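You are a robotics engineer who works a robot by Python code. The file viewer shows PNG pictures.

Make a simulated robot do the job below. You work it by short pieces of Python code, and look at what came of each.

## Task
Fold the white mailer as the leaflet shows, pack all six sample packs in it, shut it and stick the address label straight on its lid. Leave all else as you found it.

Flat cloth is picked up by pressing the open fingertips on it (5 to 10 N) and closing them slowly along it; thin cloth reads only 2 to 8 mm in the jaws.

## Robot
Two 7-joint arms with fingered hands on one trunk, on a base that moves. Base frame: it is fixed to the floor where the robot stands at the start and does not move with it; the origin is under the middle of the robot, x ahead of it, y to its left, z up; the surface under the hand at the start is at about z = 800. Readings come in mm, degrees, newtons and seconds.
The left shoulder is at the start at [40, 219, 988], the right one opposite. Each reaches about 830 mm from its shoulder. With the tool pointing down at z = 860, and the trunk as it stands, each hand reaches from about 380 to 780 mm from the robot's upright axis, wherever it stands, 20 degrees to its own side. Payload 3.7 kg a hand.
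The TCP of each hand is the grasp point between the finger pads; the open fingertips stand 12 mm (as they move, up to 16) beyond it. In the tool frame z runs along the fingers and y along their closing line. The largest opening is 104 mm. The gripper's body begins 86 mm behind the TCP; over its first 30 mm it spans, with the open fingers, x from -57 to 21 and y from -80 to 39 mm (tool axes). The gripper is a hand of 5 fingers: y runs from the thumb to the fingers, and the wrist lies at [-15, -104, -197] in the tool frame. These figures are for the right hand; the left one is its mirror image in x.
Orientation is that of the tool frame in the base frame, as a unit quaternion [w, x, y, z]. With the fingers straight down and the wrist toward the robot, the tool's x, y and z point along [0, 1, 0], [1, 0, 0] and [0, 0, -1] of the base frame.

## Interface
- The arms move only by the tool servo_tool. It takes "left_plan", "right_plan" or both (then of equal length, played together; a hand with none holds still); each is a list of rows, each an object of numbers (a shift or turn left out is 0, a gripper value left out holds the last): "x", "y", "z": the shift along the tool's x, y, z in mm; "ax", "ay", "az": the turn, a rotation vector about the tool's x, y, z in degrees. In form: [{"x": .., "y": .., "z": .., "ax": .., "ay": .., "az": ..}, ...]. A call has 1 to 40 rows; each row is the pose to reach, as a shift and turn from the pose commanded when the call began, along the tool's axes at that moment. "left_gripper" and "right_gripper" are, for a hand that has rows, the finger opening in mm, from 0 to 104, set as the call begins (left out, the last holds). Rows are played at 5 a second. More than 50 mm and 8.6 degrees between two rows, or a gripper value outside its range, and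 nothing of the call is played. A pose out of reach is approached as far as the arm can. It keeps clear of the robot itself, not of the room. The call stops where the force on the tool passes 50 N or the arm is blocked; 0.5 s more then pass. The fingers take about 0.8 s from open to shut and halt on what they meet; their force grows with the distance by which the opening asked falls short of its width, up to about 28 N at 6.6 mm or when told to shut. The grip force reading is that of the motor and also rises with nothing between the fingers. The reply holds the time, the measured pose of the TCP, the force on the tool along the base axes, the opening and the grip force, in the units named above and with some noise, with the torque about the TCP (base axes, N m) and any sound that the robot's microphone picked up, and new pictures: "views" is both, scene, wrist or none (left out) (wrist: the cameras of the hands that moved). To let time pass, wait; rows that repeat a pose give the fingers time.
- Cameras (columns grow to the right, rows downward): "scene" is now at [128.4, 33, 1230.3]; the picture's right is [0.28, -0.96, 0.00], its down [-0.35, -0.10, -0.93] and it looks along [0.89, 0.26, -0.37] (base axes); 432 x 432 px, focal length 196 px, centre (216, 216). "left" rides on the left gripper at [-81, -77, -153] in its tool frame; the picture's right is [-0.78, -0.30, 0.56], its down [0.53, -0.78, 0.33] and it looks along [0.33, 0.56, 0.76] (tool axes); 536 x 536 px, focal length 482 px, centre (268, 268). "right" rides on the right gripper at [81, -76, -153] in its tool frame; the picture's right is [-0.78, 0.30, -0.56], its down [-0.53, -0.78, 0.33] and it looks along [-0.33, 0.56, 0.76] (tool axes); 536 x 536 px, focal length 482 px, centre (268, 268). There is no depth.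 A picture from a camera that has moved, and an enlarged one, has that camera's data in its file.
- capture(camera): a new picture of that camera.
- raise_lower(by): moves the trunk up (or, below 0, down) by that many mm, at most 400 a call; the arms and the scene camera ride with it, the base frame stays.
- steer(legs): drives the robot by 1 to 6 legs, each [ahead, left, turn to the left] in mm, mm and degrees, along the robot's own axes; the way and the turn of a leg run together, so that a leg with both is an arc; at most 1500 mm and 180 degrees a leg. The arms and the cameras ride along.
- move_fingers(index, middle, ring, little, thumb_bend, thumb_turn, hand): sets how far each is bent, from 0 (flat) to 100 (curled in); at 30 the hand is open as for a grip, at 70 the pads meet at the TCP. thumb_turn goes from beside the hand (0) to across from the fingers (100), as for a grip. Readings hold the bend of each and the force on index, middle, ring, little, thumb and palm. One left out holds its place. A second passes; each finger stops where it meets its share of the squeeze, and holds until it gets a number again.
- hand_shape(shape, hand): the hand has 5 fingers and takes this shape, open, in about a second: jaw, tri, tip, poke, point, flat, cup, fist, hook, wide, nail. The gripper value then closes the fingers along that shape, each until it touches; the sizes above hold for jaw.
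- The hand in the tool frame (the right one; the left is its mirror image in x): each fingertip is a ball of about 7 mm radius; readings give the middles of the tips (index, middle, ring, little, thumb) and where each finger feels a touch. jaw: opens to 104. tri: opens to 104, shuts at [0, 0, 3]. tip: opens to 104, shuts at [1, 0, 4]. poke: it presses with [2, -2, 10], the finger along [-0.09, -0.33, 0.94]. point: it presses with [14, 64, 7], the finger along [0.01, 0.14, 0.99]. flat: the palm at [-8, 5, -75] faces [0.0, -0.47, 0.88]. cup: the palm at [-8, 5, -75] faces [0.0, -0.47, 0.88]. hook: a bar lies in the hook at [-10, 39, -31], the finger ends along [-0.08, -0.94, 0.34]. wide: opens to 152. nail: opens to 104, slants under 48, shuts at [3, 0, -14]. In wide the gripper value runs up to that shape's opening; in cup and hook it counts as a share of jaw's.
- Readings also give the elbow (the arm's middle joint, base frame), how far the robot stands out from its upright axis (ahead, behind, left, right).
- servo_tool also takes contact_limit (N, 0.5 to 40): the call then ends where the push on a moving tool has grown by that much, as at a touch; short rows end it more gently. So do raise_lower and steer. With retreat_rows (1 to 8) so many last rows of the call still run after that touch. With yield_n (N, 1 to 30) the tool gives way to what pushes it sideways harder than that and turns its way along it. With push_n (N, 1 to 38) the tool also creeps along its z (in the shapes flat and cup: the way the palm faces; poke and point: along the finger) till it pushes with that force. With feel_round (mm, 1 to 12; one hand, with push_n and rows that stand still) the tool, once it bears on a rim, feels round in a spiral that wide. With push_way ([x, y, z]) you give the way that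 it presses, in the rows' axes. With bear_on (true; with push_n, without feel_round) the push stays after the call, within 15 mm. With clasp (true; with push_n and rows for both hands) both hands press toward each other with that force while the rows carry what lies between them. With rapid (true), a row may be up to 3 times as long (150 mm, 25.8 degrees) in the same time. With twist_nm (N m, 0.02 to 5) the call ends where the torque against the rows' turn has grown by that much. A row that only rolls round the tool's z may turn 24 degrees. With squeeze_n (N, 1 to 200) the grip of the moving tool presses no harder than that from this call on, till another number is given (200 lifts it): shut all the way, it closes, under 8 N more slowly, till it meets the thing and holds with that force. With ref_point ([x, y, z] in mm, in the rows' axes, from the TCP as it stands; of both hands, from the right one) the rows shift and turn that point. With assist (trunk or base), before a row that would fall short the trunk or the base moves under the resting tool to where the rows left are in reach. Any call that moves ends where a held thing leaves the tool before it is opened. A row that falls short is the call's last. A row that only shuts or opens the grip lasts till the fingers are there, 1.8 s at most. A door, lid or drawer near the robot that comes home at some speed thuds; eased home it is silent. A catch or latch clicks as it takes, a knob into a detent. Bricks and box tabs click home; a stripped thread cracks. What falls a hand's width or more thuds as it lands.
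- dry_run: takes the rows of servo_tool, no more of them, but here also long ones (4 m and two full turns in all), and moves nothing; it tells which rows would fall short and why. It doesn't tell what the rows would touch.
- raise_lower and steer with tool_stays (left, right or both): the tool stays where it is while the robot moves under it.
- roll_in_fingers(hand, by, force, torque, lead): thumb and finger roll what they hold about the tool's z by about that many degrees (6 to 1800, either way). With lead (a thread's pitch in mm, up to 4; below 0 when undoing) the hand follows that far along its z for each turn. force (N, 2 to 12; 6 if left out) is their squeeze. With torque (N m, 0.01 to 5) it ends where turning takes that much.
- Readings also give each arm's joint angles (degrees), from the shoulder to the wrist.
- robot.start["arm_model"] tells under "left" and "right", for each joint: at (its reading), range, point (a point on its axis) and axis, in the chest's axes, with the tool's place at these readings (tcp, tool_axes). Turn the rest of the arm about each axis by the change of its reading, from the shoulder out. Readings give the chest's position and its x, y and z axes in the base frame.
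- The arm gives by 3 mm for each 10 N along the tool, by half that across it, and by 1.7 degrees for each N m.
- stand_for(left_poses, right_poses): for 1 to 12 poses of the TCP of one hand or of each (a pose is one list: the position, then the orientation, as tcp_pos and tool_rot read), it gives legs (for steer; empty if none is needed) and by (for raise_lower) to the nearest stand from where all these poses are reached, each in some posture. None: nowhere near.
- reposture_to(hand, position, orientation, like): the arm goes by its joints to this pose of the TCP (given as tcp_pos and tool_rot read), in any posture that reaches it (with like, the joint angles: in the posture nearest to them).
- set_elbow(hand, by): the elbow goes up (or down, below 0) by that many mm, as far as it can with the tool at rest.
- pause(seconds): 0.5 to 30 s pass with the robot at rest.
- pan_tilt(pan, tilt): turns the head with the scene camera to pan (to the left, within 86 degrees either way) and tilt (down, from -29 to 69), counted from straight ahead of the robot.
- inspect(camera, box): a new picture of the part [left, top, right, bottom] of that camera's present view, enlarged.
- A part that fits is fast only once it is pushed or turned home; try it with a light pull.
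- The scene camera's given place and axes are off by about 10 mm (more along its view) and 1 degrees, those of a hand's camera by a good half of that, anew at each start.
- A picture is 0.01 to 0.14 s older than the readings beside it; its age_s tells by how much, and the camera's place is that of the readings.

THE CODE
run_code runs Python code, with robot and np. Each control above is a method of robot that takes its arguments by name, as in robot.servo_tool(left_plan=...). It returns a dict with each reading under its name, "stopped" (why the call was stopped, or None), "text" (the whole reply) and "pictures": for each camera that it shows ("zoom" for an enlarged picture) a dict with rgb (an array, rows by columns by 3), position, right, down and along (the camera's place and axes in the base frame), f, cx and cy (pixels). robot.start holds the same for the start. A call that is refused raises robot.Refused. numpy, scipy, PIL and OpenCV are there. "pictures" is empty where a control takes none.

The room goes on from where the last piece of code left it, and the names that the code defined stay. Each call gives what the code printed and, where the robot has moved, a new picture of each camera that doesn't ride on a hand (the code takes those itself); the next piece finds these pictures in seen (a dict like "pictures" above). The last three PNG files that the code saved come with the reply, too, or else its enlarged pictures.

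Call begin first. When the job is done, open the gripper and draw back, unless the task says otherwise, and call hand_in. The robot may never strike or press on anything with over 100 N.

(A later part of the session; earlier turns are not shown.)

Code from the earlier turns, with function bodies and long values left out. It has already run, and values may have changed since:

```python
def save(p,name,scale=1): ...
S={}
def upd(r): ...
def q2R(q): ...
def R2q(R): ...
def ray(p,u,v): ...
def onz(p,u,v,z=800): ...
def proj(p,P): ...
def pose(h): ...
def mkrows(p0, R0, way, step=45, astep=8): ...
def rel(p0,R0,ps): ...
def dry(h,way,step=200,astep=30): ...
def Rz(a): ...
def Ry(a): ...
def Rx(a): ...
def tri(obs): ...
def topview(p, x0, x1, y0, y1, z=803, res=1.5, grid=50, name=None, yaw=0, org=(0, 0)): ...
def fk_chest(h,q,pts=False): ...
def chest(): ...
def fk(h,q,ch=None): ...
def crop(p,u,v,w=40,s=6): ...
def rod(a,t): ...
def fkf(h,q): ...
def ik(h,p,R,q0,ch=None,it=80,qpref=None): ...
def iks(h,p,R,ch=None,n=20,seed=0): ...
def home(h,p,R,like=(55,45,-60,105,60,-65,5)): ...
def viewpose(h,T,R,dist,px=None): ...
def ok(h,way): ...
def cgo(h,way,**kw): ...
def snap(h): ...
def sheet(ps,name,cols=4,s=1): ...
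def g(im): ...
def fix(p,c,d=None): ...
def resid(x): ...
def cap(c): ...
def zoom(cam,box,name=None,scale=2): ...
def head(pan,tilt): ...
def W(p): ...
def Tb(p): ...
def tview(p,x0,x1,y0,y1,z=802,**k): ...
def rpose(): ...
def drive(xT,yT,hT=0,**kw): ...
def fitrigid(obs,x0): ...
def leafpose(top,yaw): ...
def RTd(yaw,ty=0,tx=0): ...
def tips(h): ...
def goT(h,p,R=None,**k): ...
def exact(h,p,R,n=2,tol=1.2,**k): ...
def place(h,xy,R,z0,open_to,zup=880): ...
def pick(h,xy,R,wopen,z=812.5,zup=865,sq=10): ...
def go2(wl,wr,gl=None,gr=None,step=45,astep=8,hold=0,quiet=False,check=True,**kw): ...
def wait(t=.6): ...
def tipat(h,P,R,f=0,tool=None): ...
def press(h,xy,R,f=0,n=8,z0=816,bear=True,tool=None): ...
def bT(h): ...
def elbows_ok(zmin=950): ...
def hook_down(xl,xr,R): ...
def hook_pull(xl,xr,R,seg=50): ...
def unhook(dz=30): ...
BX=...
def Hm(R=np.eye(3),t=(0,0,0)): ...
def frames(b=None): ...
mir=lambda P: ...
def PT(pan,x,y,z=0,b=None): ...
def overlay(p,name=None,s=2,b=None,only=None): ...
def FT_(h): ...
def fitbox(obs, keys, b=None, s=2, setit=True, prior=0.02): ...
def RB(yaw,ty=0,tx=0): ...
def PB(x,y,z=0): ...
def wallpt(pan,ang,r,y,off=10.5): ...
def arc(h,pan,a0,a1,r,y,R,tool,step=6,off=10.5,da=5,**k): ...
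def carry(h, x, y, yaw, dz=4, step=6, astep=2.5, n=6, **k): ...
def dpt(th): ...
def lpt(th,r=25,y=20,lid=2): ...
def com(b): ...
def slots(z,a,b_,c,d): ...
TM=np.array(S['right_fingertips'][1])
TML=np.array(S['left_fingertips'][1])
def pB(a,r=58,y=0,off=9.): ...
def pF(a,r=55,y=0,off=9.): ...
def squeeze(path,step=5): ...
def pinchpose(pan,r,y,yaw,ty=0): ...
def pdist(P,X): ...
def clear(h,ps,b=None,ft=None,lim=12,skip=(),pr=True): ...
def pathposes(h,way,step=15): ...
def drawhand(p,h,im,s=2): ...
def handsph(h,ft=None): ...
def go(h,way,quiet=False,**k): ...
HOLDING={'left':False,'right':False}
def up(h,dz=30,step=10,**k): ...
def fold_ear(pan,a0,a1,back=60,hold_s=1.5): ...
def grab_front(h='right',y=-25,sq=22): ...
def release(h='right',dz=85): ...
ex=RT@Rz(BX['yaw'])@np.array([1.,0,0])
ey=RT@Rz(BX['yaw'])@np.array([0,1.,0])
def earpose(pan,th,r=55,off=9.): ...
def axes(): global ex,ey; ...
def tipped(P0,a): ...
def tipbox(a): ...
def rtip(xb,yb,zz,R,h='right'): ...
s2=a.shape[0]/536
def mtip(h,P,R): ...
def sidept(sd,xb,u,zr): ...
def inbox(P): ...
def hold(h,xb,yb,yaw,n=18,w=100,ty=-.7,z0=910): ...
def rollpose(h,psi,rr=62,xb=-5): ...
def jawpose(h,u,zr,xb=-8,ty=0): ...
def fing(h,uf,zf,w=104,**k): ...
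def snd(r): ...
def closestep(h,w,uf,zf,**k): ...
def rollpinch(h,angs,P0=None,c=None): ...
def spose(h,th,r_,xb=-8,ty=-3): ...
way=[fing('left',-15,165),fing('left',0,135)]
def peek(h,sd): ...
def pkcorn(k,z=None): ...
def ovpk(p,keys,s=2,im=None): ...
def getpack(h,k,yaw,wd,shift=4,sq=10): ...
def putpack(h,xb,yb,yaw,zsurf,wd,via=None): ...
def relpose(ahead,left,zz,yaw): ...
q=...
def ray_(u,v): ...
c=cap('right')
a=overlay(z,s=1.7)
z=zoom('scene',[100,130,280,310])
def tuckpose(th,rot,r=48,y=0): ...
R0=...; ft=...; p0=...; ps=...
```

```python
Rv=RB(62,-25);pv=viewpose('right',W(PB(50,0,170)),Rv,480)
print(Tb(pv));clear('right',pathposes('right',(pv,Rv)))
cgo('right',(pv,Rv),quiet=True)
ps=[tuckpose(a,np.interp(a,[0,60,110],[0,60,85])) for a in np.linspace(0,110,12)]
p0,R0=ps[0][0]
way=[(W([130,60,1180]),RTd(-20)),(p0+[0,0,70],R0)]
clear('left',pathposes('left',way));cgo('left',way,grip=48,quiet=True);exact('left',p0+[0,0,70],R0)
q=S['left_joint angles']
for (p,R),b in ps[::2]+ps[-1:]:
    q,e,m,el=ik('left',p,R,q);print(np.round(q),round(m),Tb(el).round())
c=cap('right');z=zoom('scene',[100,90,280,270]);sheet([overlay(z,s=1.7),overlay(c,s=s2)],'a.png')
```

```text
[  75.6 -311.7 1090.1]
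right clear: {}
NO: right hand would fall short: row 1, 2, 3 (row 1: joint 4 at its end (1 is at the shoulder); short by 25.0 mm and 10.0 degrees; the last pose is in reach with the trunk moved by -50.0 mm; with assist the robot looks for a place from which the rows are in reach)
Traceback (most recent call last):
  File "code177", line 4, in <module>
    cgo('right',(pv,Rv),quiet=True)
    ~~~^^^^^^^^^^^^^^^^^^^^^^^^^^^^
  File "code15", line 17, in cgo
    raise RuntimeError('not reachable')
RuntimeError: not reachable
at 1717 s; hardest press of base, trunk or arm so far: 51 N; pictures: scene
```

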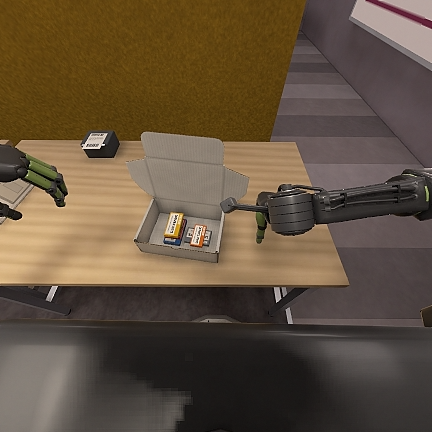

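```python
for yaw,ty,d in((95,-40,480),(90,-35,480),(85,-35,520),(80,-30,520)):
    Rv=RB(yaw,ty);pv=viewpose('right',W(PB(50,0,190)),Rv,d);print(Tb(pv))
    way=[(W([140,-380,980]),RB(45)),(pv,Rv)]
    if ok('right',way): break
clear('right',pathposes('right',way))
cgo('right',way,quiet=True)
ps=[tuckpose(a,np.interp(a,[0,60,110],[0,60,85])) for a in np.linspace(0,110,12)]
p0,R0=ps[0][0]
way=[(W([130,60,1180]),RTd(-20)),(p0+[0,0,70],R0)]
clear('left',pathposes('left',way));cgo('left',way,grip=48,quiet=True);exact('left',p0+[0,0,70],R0)
q=S['left_joint angles']
for (p,R),b in ps[::2]+ps[-1:]:
    q,e,m,el=ik('left',p,R,q);print(np.round(q),round(m),Tb(el).round())
c=cap('right');z=zoom('scene',[100,90,280,270]);sheet([overlay(z,s=1.7),overlay(c,s=s2)],'a.png')
```

```text
[ 236.4 -366.8 1031.3]
right clear: {}
left clear: {}
[103.  33. -89.  96.  78. -80.  56.] 35 [  64.  214. 1259.]
[ 97.  42. -86. 118.  53. -78.  72.] 26 [  43.  253. 1229.]
[ 78.  46. -78. 133.  19. -83.  79.] 11 [  26.  272. 1154.]
[ 40.  42. -58. 138. -22. -74.  68.] 6 [ -41.  260. 1015.]
[ 18.  37. -47. 136. -43. -58.  68.] 8 [-110.  238.  954.]
[  6.  32. -41. 129. -69. -44.  82.] 15 [-163.  217.  925.]
[  5.  31. -42. 124. -83. -43.  95.] 20 [-168.  215.  923.]
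at 1725 s; hardest press of base, trunk or arm so far: 51 N; pictures: scene, a.png
```

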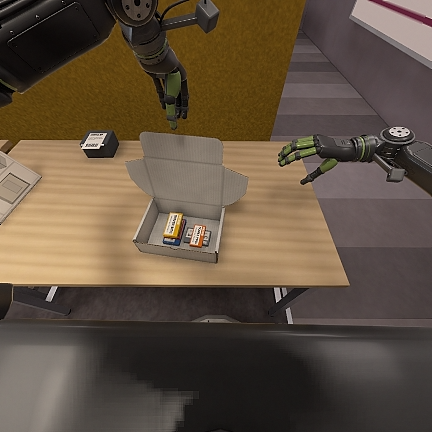

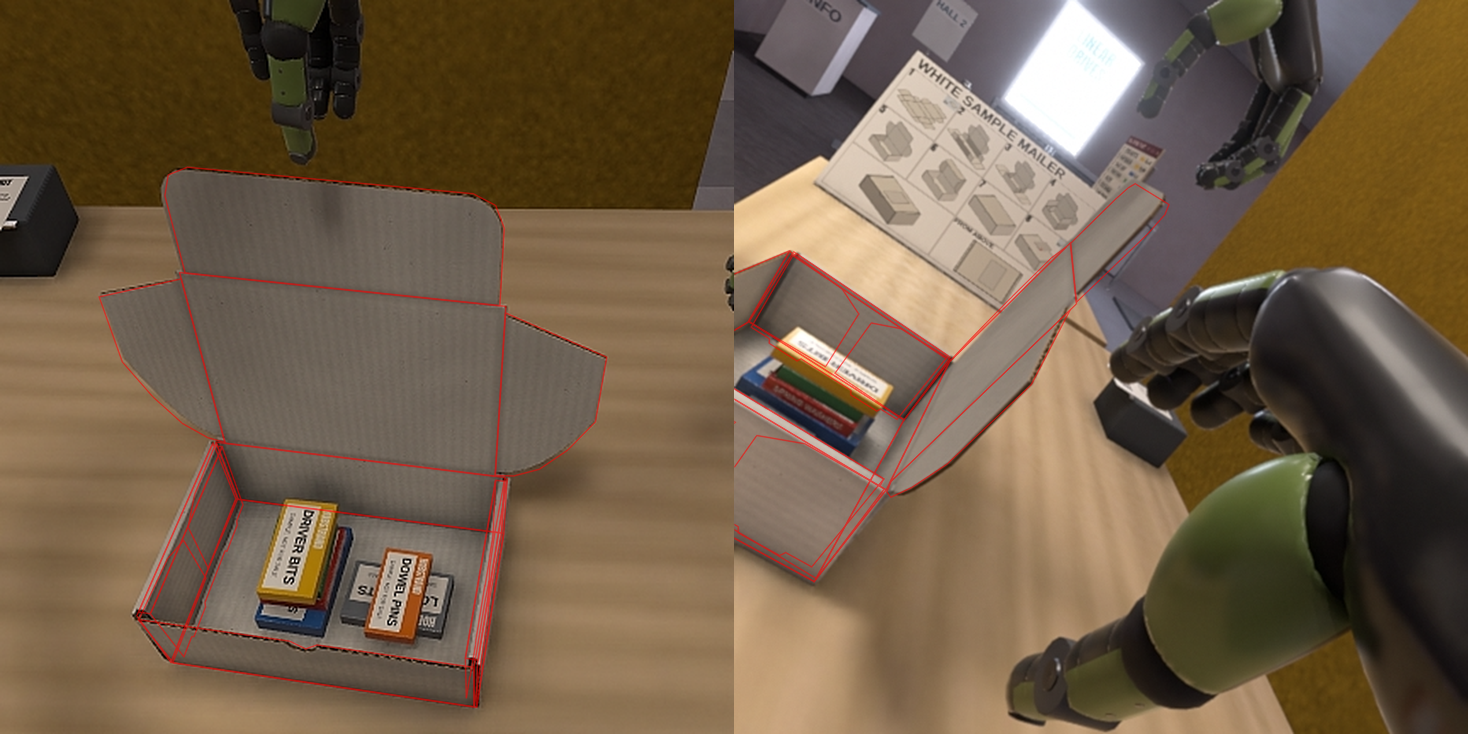

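```python
r=go('left',(p0,R0),step=8,contact_limit=3,quiet=True);assert not r['stopped']
exact('left',p0,R0);go('left',(p0,R0),grip=0,hold=10,squeeze_n=26);HOLDING['left']=True
def tk(a): return tuckpose(a,np.interp(a,[0,60,110],[0,60,85]))[0]
for a in(15,30,50):
    r=go('left',[tk(x) for x in np.linspace(a-15 if a<50 else 30,a,4)[1:]],step=5,astep=3,contact_limit=12)
    if r['stopped']: break
c=cap('right');z=zoom('scene',[100,90,280,270]);b_=dict(BX,tuck=a);sheet([overlay(z,s=1.7,b=b_),overlay(c,s=s2,b=b_)],'a.png')
```

```text
left t=1731.9 T=[ 279.9  -64.2 1085.5] F=[ 0.2 -0.3 -0.6] w=0.0 ff=[12.7, 4.5, 4.4, 2.8, 24.7, 0.0] elbow=[  66.  215. 1243.] 
left t=1733.6 T=[ 264.9  -61.6 1087.2] F=[-0.8  1.6  2.7] w=0.0 ff=[12.4, 3.6, 4.4, 5.4, 26.3, 0.0] elbow=[  48.  244. 1234.] 
left t=1735.2 T=[ 255.8  -63.2 1086.3] F=[-0.7  3.5  7.4] w=0.0 ff=[12.8, 4.0, 5.1, 7.4, 29.0, 0.0] elbow=[  34.  267. 1221.] 
left t=1737.5 T=[ 241.2  -60.6 1077.5] F=[-0.9  2.6 11.1] w=0.0 ff=[15.3, 4.2, 5.9, 4.3, 23.6, 0.0] elbow=[  21.  278. 1173.]
at 1738 s; hardest press of base, trunk or arm so far: 51 N; pictures: scene, a.png
```

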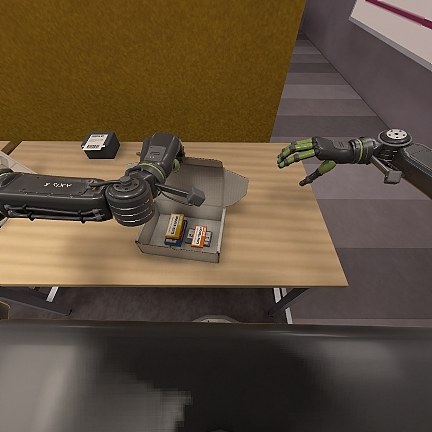

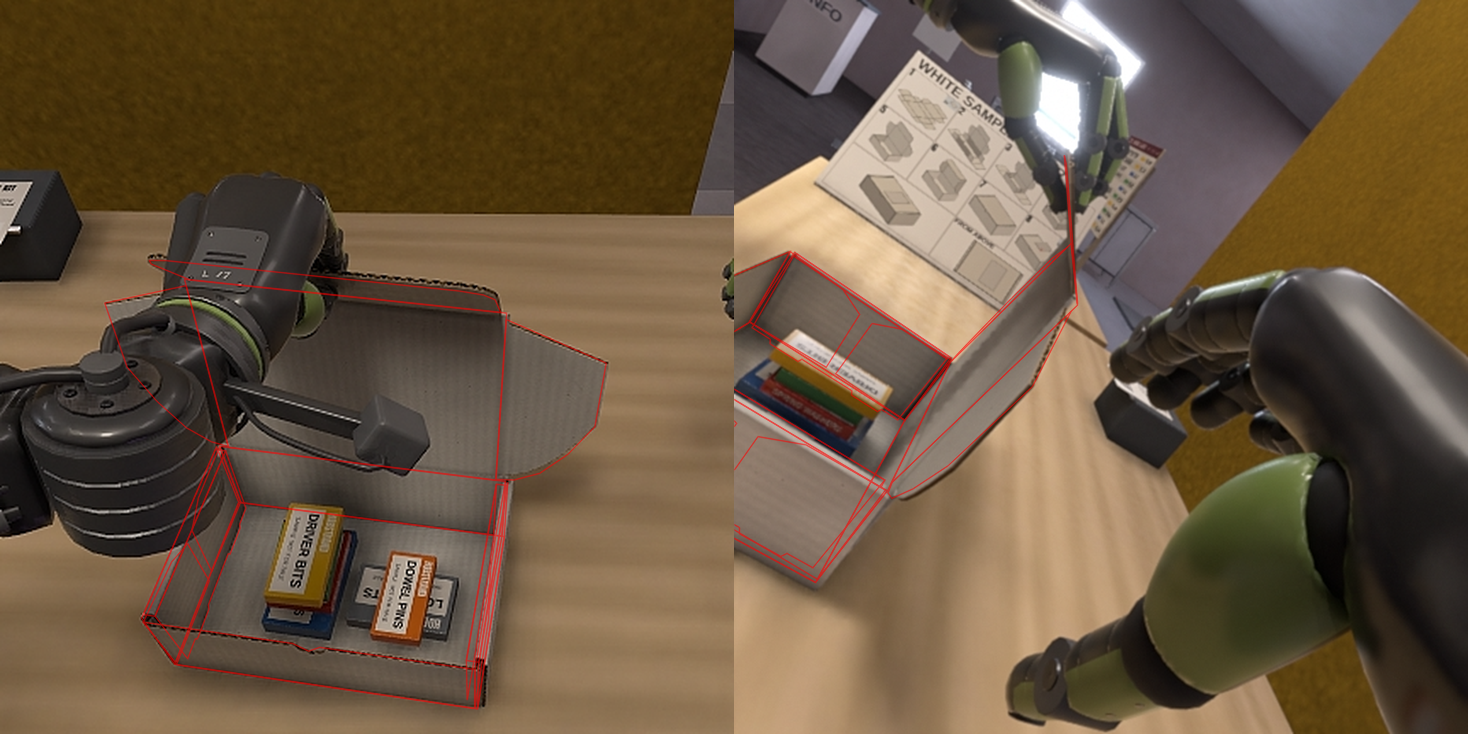

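```python
def tk(a): return tuckpose(a,np.interp(a,[0,70,110],[0,70,92]))[0]
print(ok('left',[tk(a) for a in(60,75,90,100,110)]))
a0=50
for a in(65,80,95,108):
    r=go('left',[tk(x) for x in np.linspace(a0,a,4)[1:]],step=5,astep=3,contact_limit=8);a0=a
    if r['stopped']: break
c=cap('right');z=zoom('scene',[100,90,280,270]);b_=dict(BX,tuck=a);sheet([overlay(z,s=1.7,b=b_),overlay(c,s=s2,b=b_)],'a.png')
```

```text
True
left t=1739.2 T=[ 231.   -59.2 1065.4] F=[-1.2  0.3  7.7] w=0.0 ff=[16.0, 4.6, 5.5, 3.5, 23.3, 0.0] elbow=[  14.  281. 1135.] 
left t=1740.4 T=[ 225.   -57.3 1054.5] F=[-1.4 -2.1  7.7] w=0.0 ff=[17.1, 5.5, 5.6, 1.8, 23.0, 0.1] elbow=[   8.  276. 1111.] 
left t=1741.6 T=[ 225.4  -57.7 1043.3] F=[-0.8 -4.5 10.4] w=0.0 ff=[18.0, 7.8, 6.3, 1.1, 23.5, 0.0] elbow=[   6.  267. 1090.] 
left t=1742.7 T=[ 222.3  -57.1 1033.8] F=[-1.2 -5.4 15.2] w=0.0 ff=[22.2, 9.5, 6.5, 1.1, 23.9, 0.1] elbow=[   8.  254. 1077.]
at 1743 s; hardest press of base, trunk or arm so far: 51 N; pictures: scene, a.png
```

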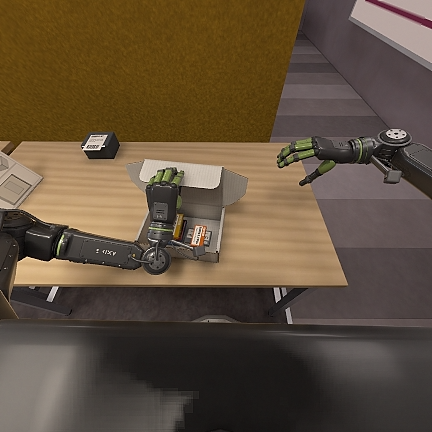

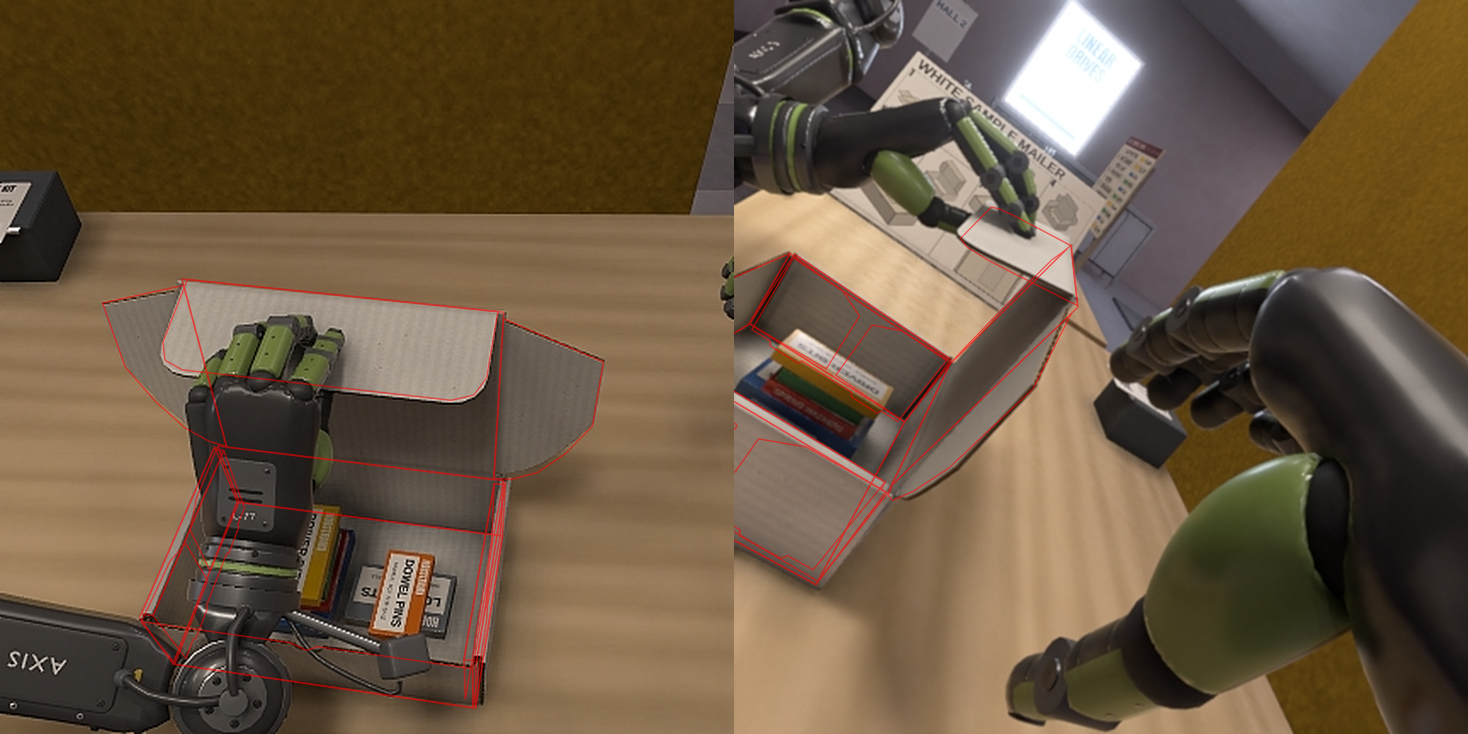

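```python
for a in(98,88,80):
    r=go('left',[tk(a)],step=5,astep=3)
HOLDING['left']=False
p,R=pose('left');go('left',(p,R),grip=55,hold=8,quiet=True)
way=[(p-70*R[:,2],R),(p-90*R[:,2]+[0,0,40]+120*ey,RB(-30,-35))]
clear('left',pathposes('left',way),b=dict(BX,tuck=80))
cgo('left',way[:1],step=10,quiet=True);cgo('left',way[1:],quiet=True)
c=cap('right');z=zoom('scene',[100,90,280,270]);b_=dict(BX,tuck=80);sheet([overlay(z,s=1.7,b=b_),overlay(c,s=s2,b=b_)],'a.png')
```

```text
left t=1743.6 T=[ 224.   -57.1 1039.5] F=[ 0.5 -3.5 12.5] w=0.0 ff=[20.1, 9.0, 6.8, 1.1, 24.6, 0.0] elbow=[   7.  264. 1086.] 
left t=1744.3 T=[ 225.   -57.5 1045.3] F=[-1.4 -5.5  7.6] w=0.0 ff=[18.6, 7.7, 5.1, 0.9, 23.9, 0.0] elbow=[   4.  271. 1098.] 
left t=1745.2 T=[ 227.4  -56.8 1051.8] F=[-0.  -2.8  4.4] w=0.0 ff=[14.5, 6.1, 4.7, 1.3, 23.3, 0.0] elbow=[   5.  278. 1110.] 
left clear: {}
NO: left hand would fall short: row 1 (row 1: joint 4 at its end (1 is at the shoulder); short by 11.0 mm and 0.0 degrees; the last pose is in reach with the trunk moved by -300.0 mm; with assist the robot looks for a place from which the rows are in reach)
Traceback (most recent call last):
  File "code181", line 8, in <module>
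    cgo('left',way[:1],step=10,quiet=True);cgo('left',way[1:],quiet=True)
    ~~~^^^^^^^^^^^^^^^^^^^^^^^^^^^^^^^^^^^
  File "code15", line 17, in cgo
    raise RuntimeError('not reachable')
RuntimeError: not reachable
at 1749 s; hardest press of base, trunk or arm so far: 51 N; pictures: scene
```

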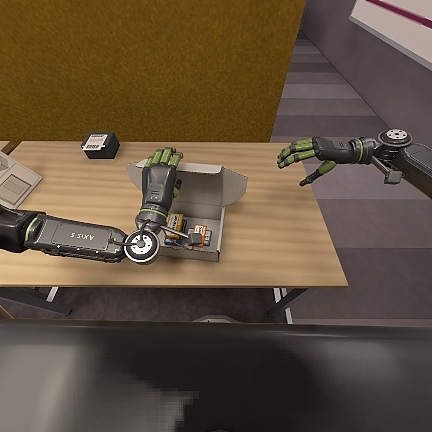

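```python
p,R=pose('left');print(bT('left'))
for way in ([(p+[0,0,20]+60*ey,RB(-35,-50)),(W([170,230,1080]),RB(-70,-20))],[(W([160,60,1090]),RB(-50,-45)),(W([170,230,1080]),RB(-70,-20))]):
    clear('left',pathposes('left',way),b=dict(BX,tuck=80))
    if ok('left',way): go('left',way,quiet=True);break
c=cap('right');z=zoom('scene',[100,90,280,270]);b_=dict(BX,tuck=80);sheet([overlay(z,s=1.7,b=b_),overlay(c,s=s2,b=b_)],'a.png')
```

```text
left t=1749.0 T=[ 226.8  -55.8 1053.1] F=[ 0.3  0.2 -0.3] w=55.4 ff=[0.0, 0.1, 0.1, 0.0, 0.0, 0.0] elbow=[   5.  278. 1110.] 
left clear: {'th-tuck': (3, 7), 'thtip-tuck': (6, 7)}
at 1753 s; hardest press of base, trunk or arm so far: 51 N; pictures: scene, a.png
```

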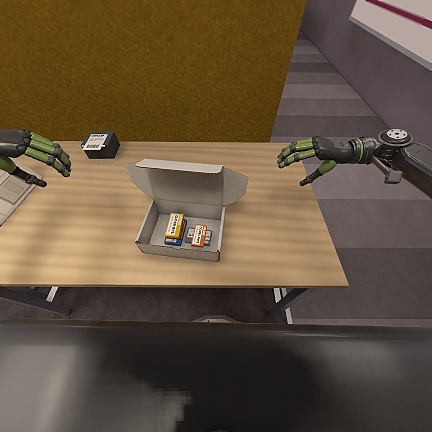

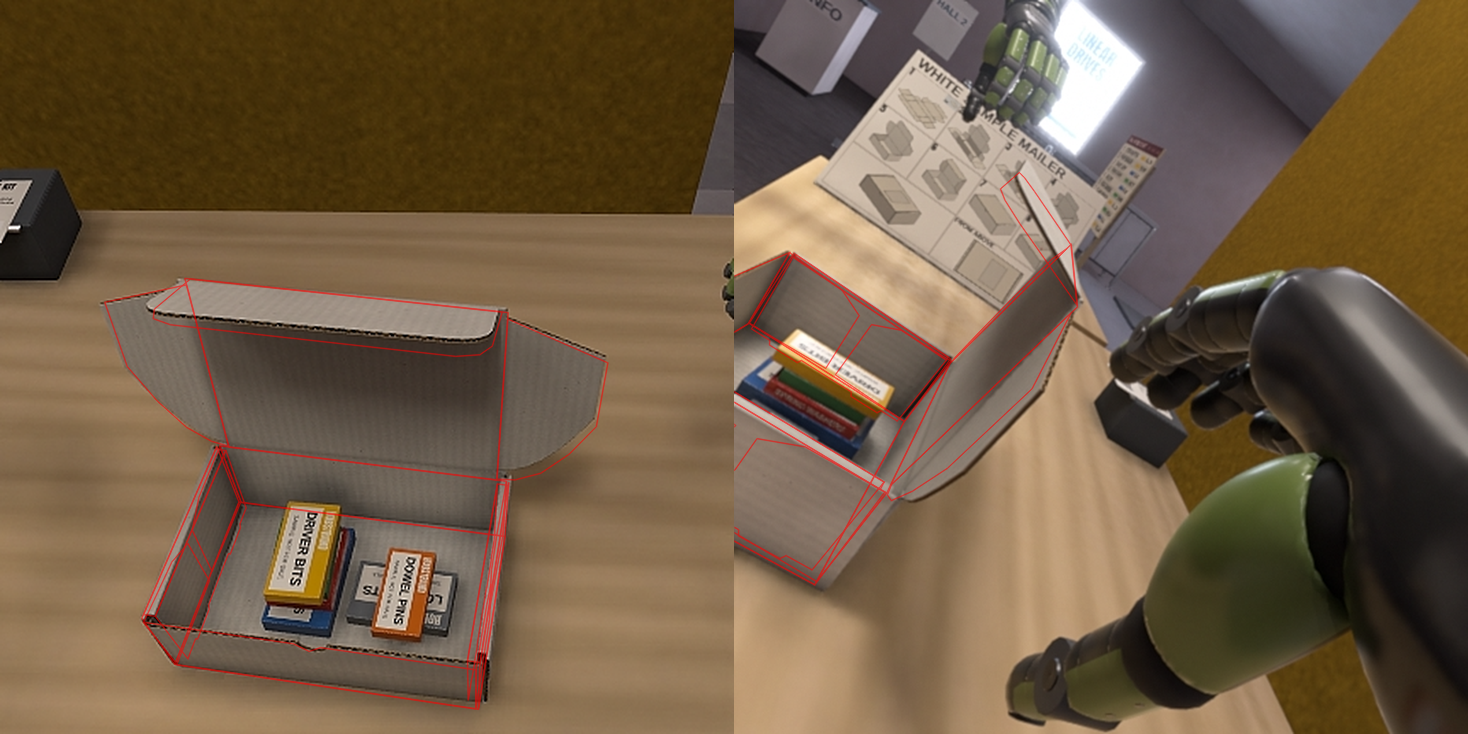

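```python
BX['tuck']=74
fitbox([(z,'F',79.5,-122,149,622,1.7),(z,'F',79.5,122,481,661,1.7),(z,'lid',158,114,181,279,1.7),(z,'lid',158,-114,506,310,1.7),(z,'dL',72,-127,100,302,1.7),(z,'dR',72,127,605,355,1.7),(z,'B',79.5,122,218,447,1.7),(z,'B',79.5,-122,508,476,1.7),(z,'tuck',75,-90,468,341,1.7),(z,'tuck',75,90,168,316,1.7)],['x','y','yaw','lid','dL','dR','tuck']);axes()
def dustpose(pan,th,off=9.):
    h='left' if pan[1]=='L' else 'right';sg=1 if h=='left' else -1
    r=np.interp(th,[30,90,130],[56,52,50]);hh=np.interp(th,[30,90],[74,88])
    lid=BX['lid']+np.interp(th,[-10,25,60,90,130],[0,7,5,2,-3])
    b=dict(BX,**{pan:th,'lid':lid});yaw=np.interp(th,[-20,30,130],[-112,-112,-66]);R=RB(sg*yaw,-3)
    return tipat(h,PT(pan,r,-sg*hh,-off,b),R,tool=TML if h=='left' else TM),b
def wallpinch(h,xb=-38,zr=50): return jawpose(h,2.5,zr,xb=xb)
cgo('right',(W([130,-400,1060]),RTd(70)),quiet=True)
cgo('left',(W([100,230,1080]),RTd(-65)),quiet=True)
upd(robot.hand_shape(shape='flat',hand='left'))
print(tips('left'))
```

```text
{'x': 168.6, 'y': -50.3, 'yaw': -6.8, 'lid': -6.4, 'dL': -5.9, 'dR': -0.4, 'tuck': 73.5} res mm [0.8 1.7 1.1 1.3 2.2 1.3 1.3 1.4 5.9 0.6]
[[ 125.5  137.6 1102.8]
 [ 150.3  138.2 1098.2]
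 [ 165.7  155.8 1102.3]
 [ 176.4  183.7 1113.9]
 [  76.9  159.5 1126.2]]
at 1758 s; hardest press of base, trunk or arm so far: 51 N; pictures: scene
```

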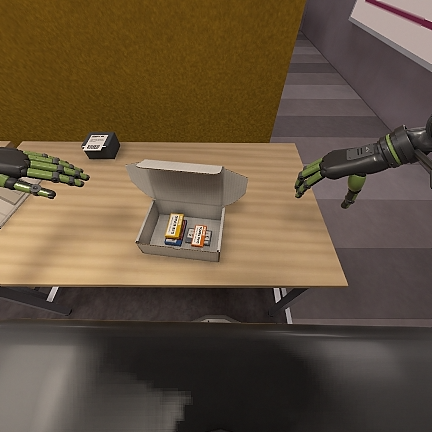

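```python
cgo('right',(W([90,-520,1080]),RTd(60)),quiet=True)
drive(-185,-30)
ps=[dustpose('dL',a) for a in np.linspace(-32,130,16)]
p0,R0=ps[0][0]
appr=[(p0+110*ey+[0,0,60],R0),(p0+70*ey,R0),(p0,R0)]
clear('left',pathposes('left',appr));clear('left',[p[0] for p in ps],b=[p[1] for p in ps],skip=('dL',))
print(ok('left',appr+[p[0] for p in ps]))
pw,Rw=wallpinch('right')
wayr=[(pw-60*ey+[0,0,110],Rw),(pw+[0,0,70],Rw),(pw,Rw)]
clear('right',pathposes('right',wayr));print(ok('right',wayr))
ZB=[130,130,330,330];z=zoom('scene',ZB);overlay(z,'a.png')
```

```text
robot T [-188.1  -30.3] 0.6 None [436.0, 314.0, 595.0, 598.0]
left clear: {'f0tip-dL': (3, 25), 'f0-dL': (5, 26)}
left clear: {}
NO: left hand would fall short: row 2 (row 2: joint 6 at its end (1 is at the shoulder); short by 7.0 mm and 1.0 degrees; another posture of the arm reaches the last pose; with assist the robot looks for a place from which the rows are in reach)
False
right clear: {}
True
at 1762 s; hardest press of base, trunk or arm so far: 51 N; pictures: scene, a.png
```

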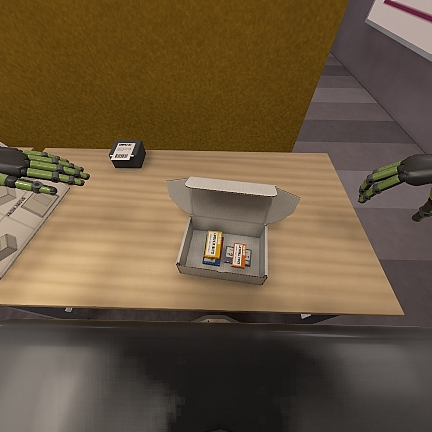

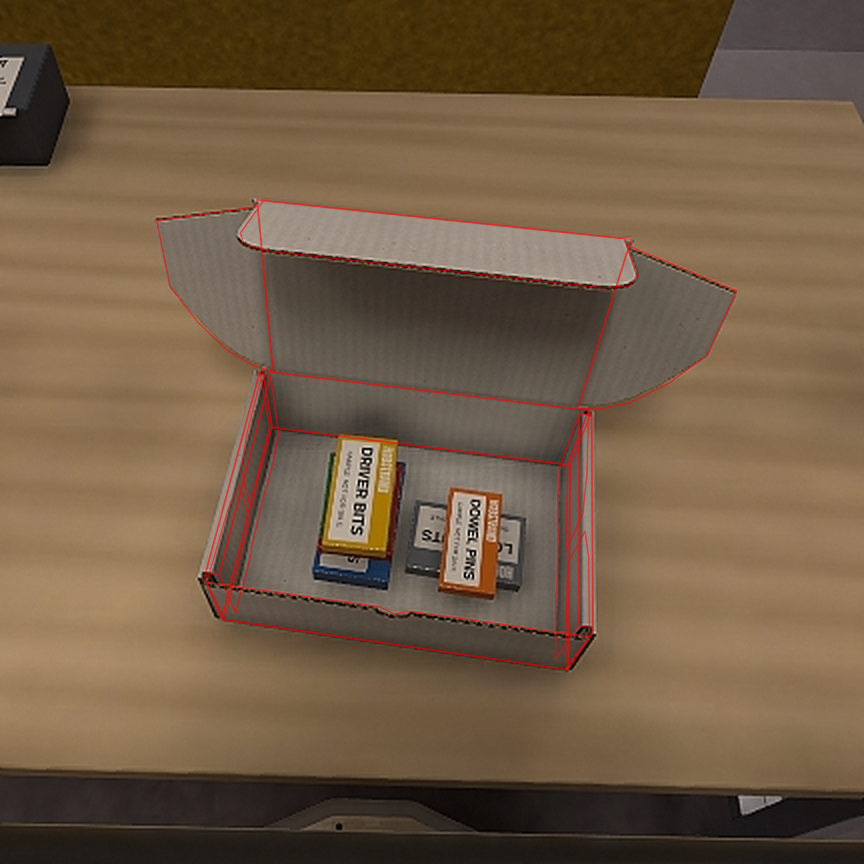

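```python
def grabwall(h,xb=-38,zr=50,n=0):
    sg=1 if h=='left' else -1
    pw,Rw=wallpinch(h,xb,zr)
    way=[(pw+60*sg*ey+[0,0,100],Rw),(pw+[0,0,65],Rw)]
    if clear(h,pathposes(h,way),lim=6): raise RuntimeError('clearance')
    cgo(h,way,grip=45,quiet=True);exact(h,pw+[0,0,65],Rw)
    clear(h,pathposes(h,(pw,Rw)),lim=6)
    r=go(h,(pw,Rw),step=10,contact_limit=3,quiet=True);assert not r['stopped']
    exact(h,pw,Rw);go(h,(pw,Rw),grip=0,hold=10,squeeze_n=22);HOLDING[h]=True
    go(h,(pw-[0,0,1.5],Rw),hold=2)
grabwall('right')
ps=[dustpose('dL',a) for a in np.linspace(-38,130,16)]
p0,R0=ps[0][0]
appr=[(p0+100*ey-40*ex,RB(-100,-3)),(p0+60*ey,R0),(p0,R0)]
clear('left',pathposes('left',appr));print(ok('left',appr+[p[0] for p in ps]))
cgo('left',appr[:2],quiet=True);r=cgo('left',appr[2:],step=8,contact_limit=3)
z=zoom('scene',ZB);overlay(z,'a.png')
```

```text
right clear: {}
right clear: {}
right t=1770.7 T=[ 115.2 -166.7  853.6] F=[-1.   2.   0.9] w=0.2 ff=[12.9, 5.2, 3.2, 3.1, 22.8, 0.0] elbow=[  -1. -526. 1133.] 
right t=1771.5 T=[ 115.5 -166.4  853.2] F=[-5.  -0.4  5.7] w=0.2 ff=[13.8, 4.8, 2.9, 3.6, 25.0, 0.1] elbow=[  -5. -527. 1131.] 
left clear: {'f0tip-dL': (7, 24), 'f0-dL': (9, 25)}
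True
left t=1776.7 T=[359.  180.4 924. ] F=[0.1 0.3 0.1] w=0.0 ff=[0.0, 0.0, 0.1, 0.1, 0.0, 0.0] elbow=[ 135.  307. 1112.]
at 1777 s; hardest press of base, trunk or arm so far: 51 N; pictures: scene, a.png
```

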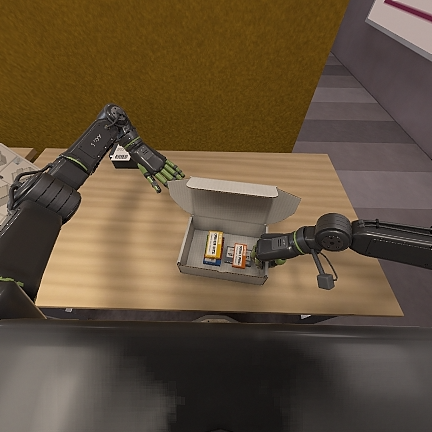

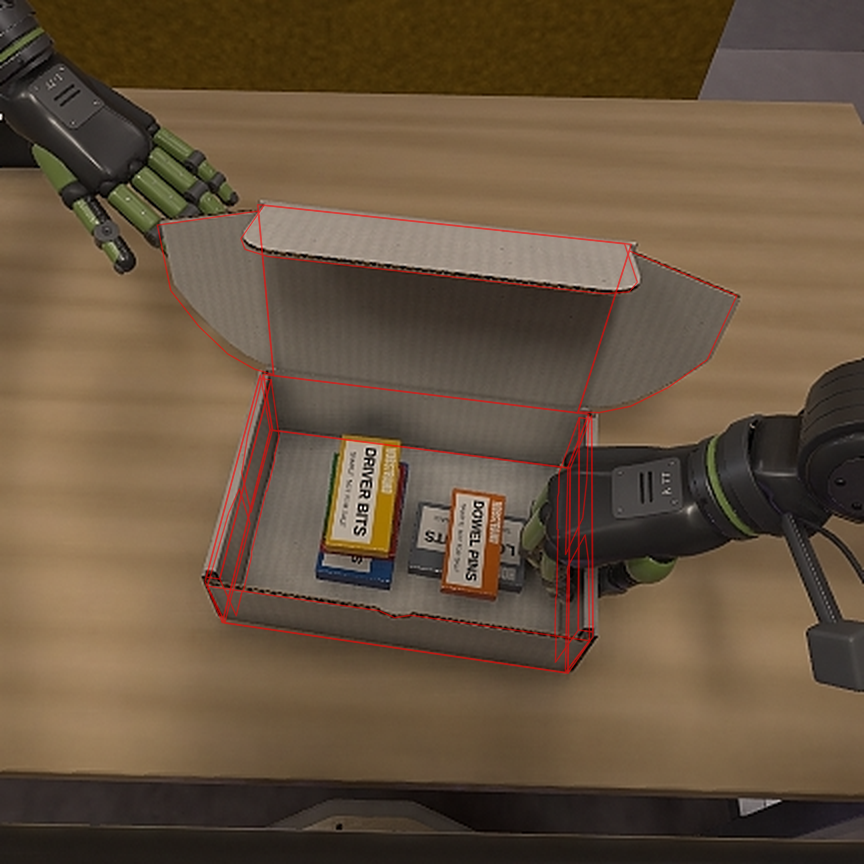

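```python
def sweep(pan,a0,a1,lim=5):
    h='left' if pan[1]=='L' else 'right'
    r=cgo(h,[dustpose(pan,a)[0] for a in np.linspace(a0,a1,max(2,int(abs(a1-a0)/6)))[1:]],step=7,astep=5,contact_limit=lim)
    return r
r=sweep('dL',-38,60)
z=zoom('scene',ZB);a=overlay(z,s=1.7,b=dustpose('dL',60)[1])
if not r['stopped']:
    r=sweep('dL',60,100)
z=zoom('scene',ZB);sheet([a,overlay(z,s=1.7,b=dustpose('dL',100)[1])],'a.png')
```

```text
left t=1782.8 T=[246.6 198.2 939.8] F=[ 1.8  2.5 -0.5] w=0.0 ff=[0.0, 2.6, 0.0, 0.0, 0.0, 0.1] elbow=[  24.  426. 1078.] 
left t=1785.7 T=[206.5 159.5 951.4] F=[ 0.5  2.8 -0.3] w=0.0 ff=[0.0, 2.2, 0.0, 0.0, 0.0, 0.0] elbow=[ -15.  449. 1085.]
at 1786 s; hardest press of base, trunk or arm so far: 51 N; pictures: scene, a.png
```

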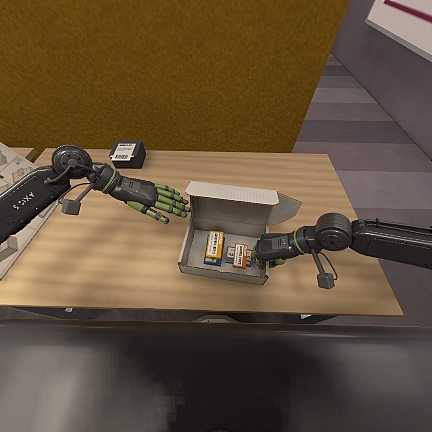

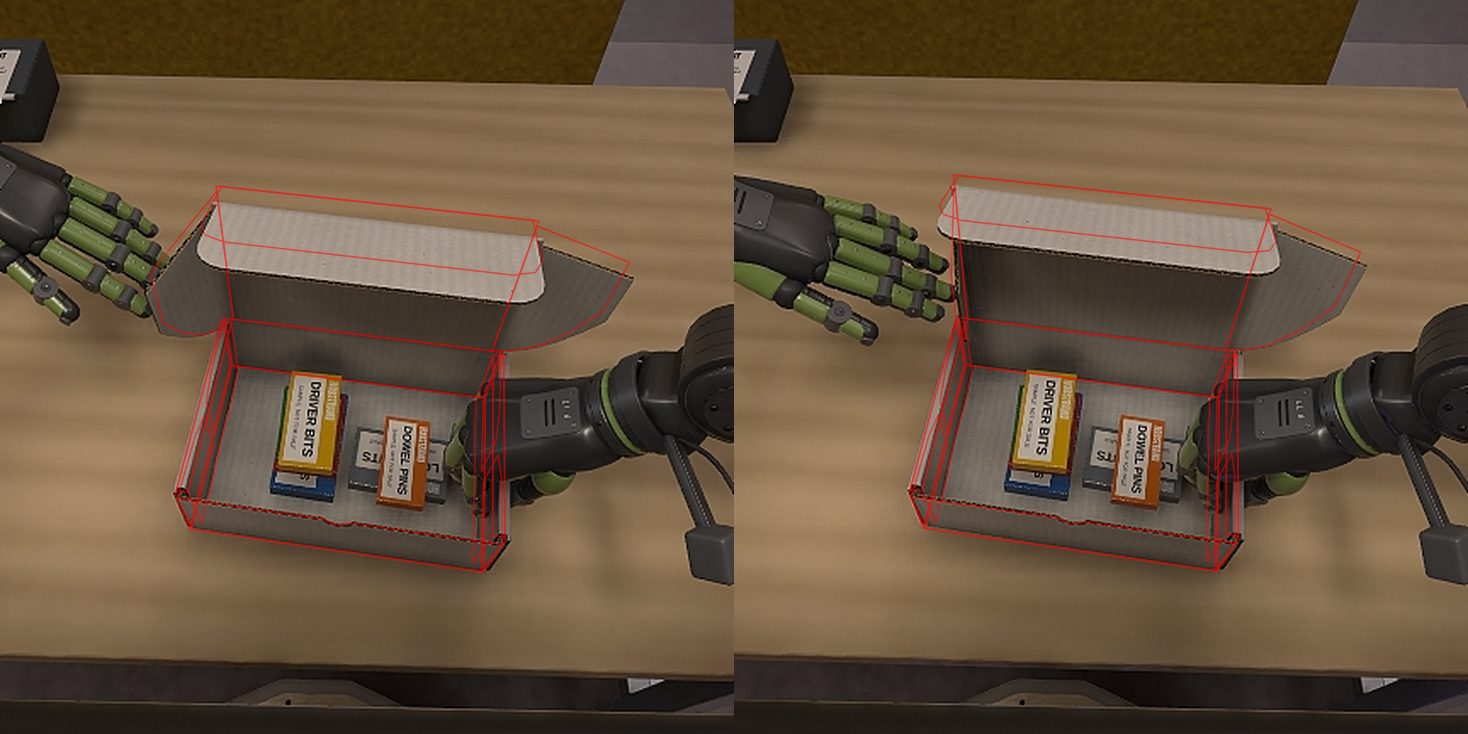

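```python
r=sweep('dL',100,121);wait(1)
z=zoom('scene',ZB);a=overlay(z,s=1.7,b=dustpose('dL',121)[1])
cgo('left',[dustpose('dL',a_)[0] for a_ in(110,95,80,65)],step=10,quiet=True)
p,R=pose('left');cgo('left',(p+50*ey,R),quiet=True);wait(.5)
z=zoom('scene',ZB);c=cap('right');sheet([a,overlay(z,s=1.7,b=dict(BX,dL=92,lid=-2))],'a.png');overlay(c,'b.png',b=dict(BX,dL=92,lid=-2),s=1.6)
```

```text
left t=1787.2 T=[197.9 139.5 951.9] F=[-0.7  2.4  1.6] w=0.0 ff=[0.0, 2.6, 0.0, 0.1, 0.0, 0.1] elbow=[ -21.  456. 1083.]
at 1792 s; hardest press of base, trunk or arm so far: 51 N; pictures: scene, a.png, b.png
```

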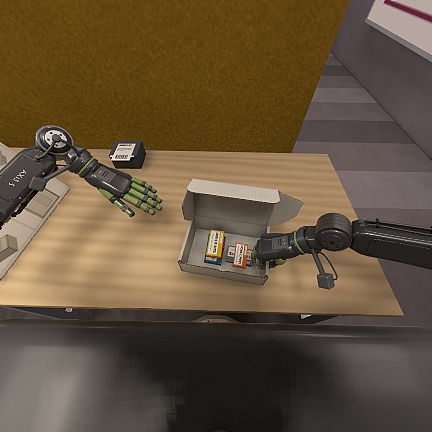

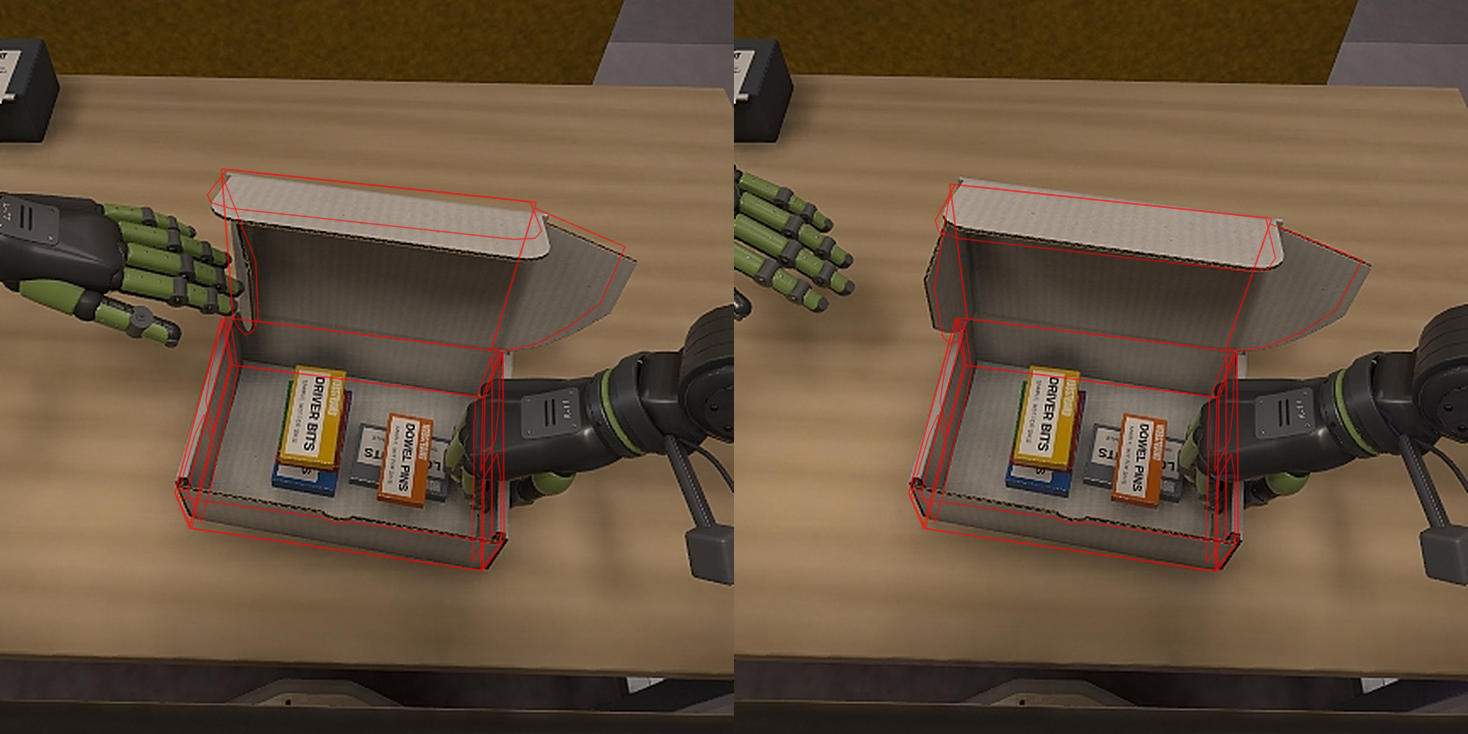

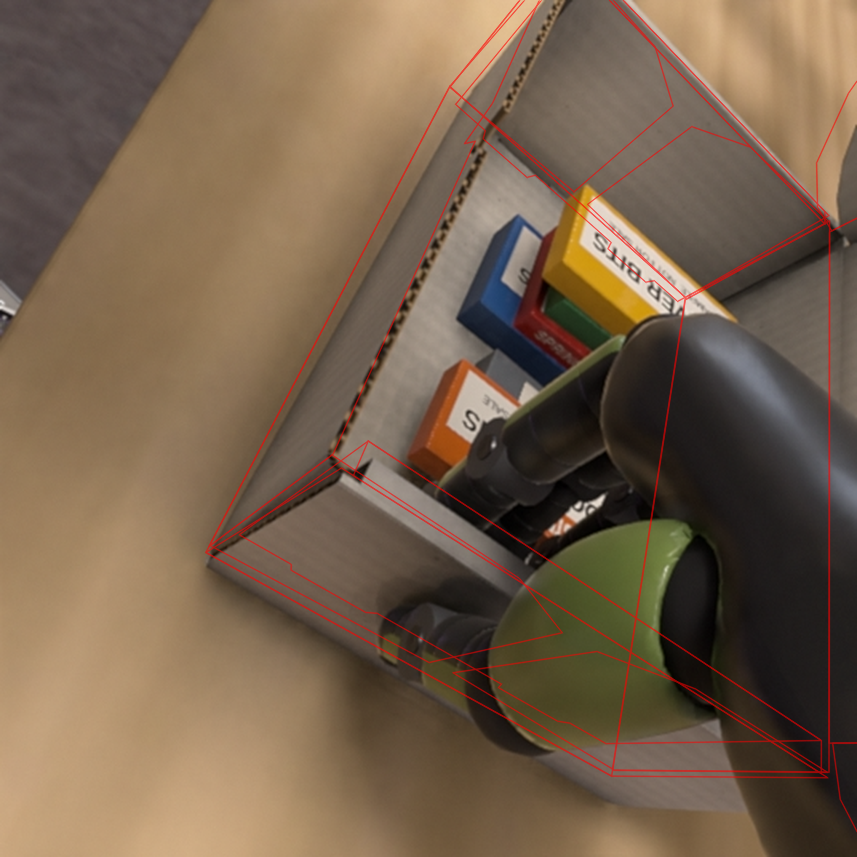

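```python
BX.update(dL=80,lid=-2)
X=lambda u:u-734
fitbox([(z,'F',79.5,-122,X(914),489,1.7),(z,'F',79.5,122,X(1236),542,1.7),(z,'lid',158,114,X(960),179,1.7),(z,'lid',158,-114,X(1280),220,1.7),(z,'dR',72,127,X(1370),265,1.7),(z,'B',79.5,-122,X(1243),352,1.7),(z,'dL',72,-127,X(924),281,1.7),(z,'dL',72,-69,X(932),327,1.7)],['x','y','yaw','lid','dL','dR']);axes()
def dustpose(pan,th,off=9.):
    h='left' if pan[1]=='L' else 'right';sg=1 if h=='left' else -1
    r=np.interp(th,[30,90,130],[56,54,52]);hh=np.interp(th,[30,90],[74,88])
    lid=BX['lid']+np.interp(th,[-10,25,60,90,130],LIDD)
    b=dict(BX,**{pan:th,'lid':lid});yaw=np.interp(th,[-20,30,130],[-112,-112,-66]);R=RB(sg*yaw,-3)
    return tipat(h,PT(pan,r,-sg*hh,-off,b),R,tool=TML if h=='left' else TM),b
LIDD=[0,0,0,0,-2]
cgo('left',dustpose('dL',62)[0],step=15,quiet=True)
r=sweep('dL',62,132);wait(1)
z=zoom('scene',ZB);a=overlay(z,s=1.7,b=dustpose('dL',132)[1])
cgo('left',[dustpose('dL',a_)[0] for a_ in(120,105,90,70)],step=10,quiet=True)
p,R=pose('left');cgo('left',(p+50*ey,R),quiet=True);wait(.5)
z=zoom('scene',ZB);sheet([a,overlay(z,s=1.7,b=dict(BX,dL=92))],'a.png')
```

```text
{'x': 172.3, 'y': -54.1, 'yaw': -8.4, 'lid': -1.4, 'dL': 81.2, 'dR': 0.6} res mm [0.8 0.8 0.4 0.3 0.7 1.6 1.4 1.3]
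left t=1798.3 T=[191.4 122.5 949. ] F=[-0.5  2.3  0.3] w=0.0 ff=[0.0, 1.7, 0.0, 0.0, 0.0, 0.0] elbow=[ -17.  450. 1081.]
at 1803 s; hardest press of base, trunk or arm so far: 51 N; pictures: scene, a.png
```

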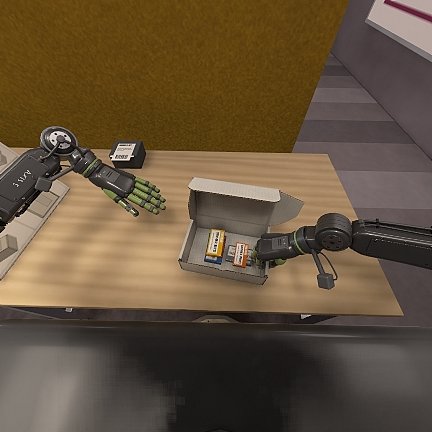

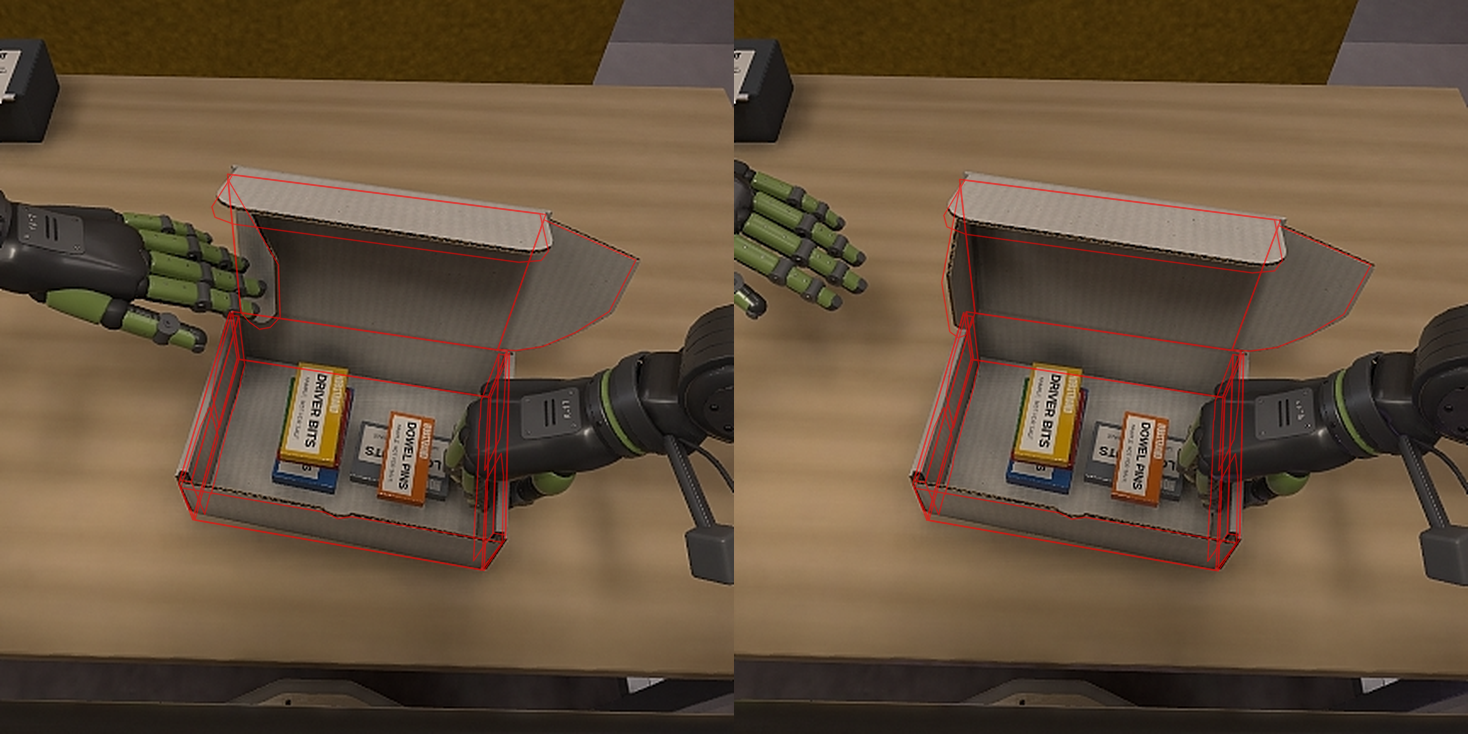

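```python
BX.update(dL=94,lid=-3)
release('right',70)
p,R=pose('right');way=[(p-130*ey+[0,0,40],R)];clear('right',pathposes('right',way));cgo('right',way,quiet=True)
p,R=pose('left');cgo('left',(W([120,260,980]),RB(-85)),quiet=True)
upd(robot.hand_shape(shape='jaw',hand='left'))
p,R=pose('right');cgo('right',(p-110*ey,R),quiet=True)
upd(robot.hand_shape(shape='flat',hand='right'))
z=zoom('scene',ZB);overlay(z,'a.png')
pw,Rw=wallpinch('left',-55);print(ok('left',[(pw+60*ey+[0,0,100],Rw),(pw+[0,0,65],Rw),(pw,Rw)]))
```

```text
right clear: {}
True
at 1816 s; hardest press of base, trunk or arm so far: 51 N; pictures: scene, a.png
```

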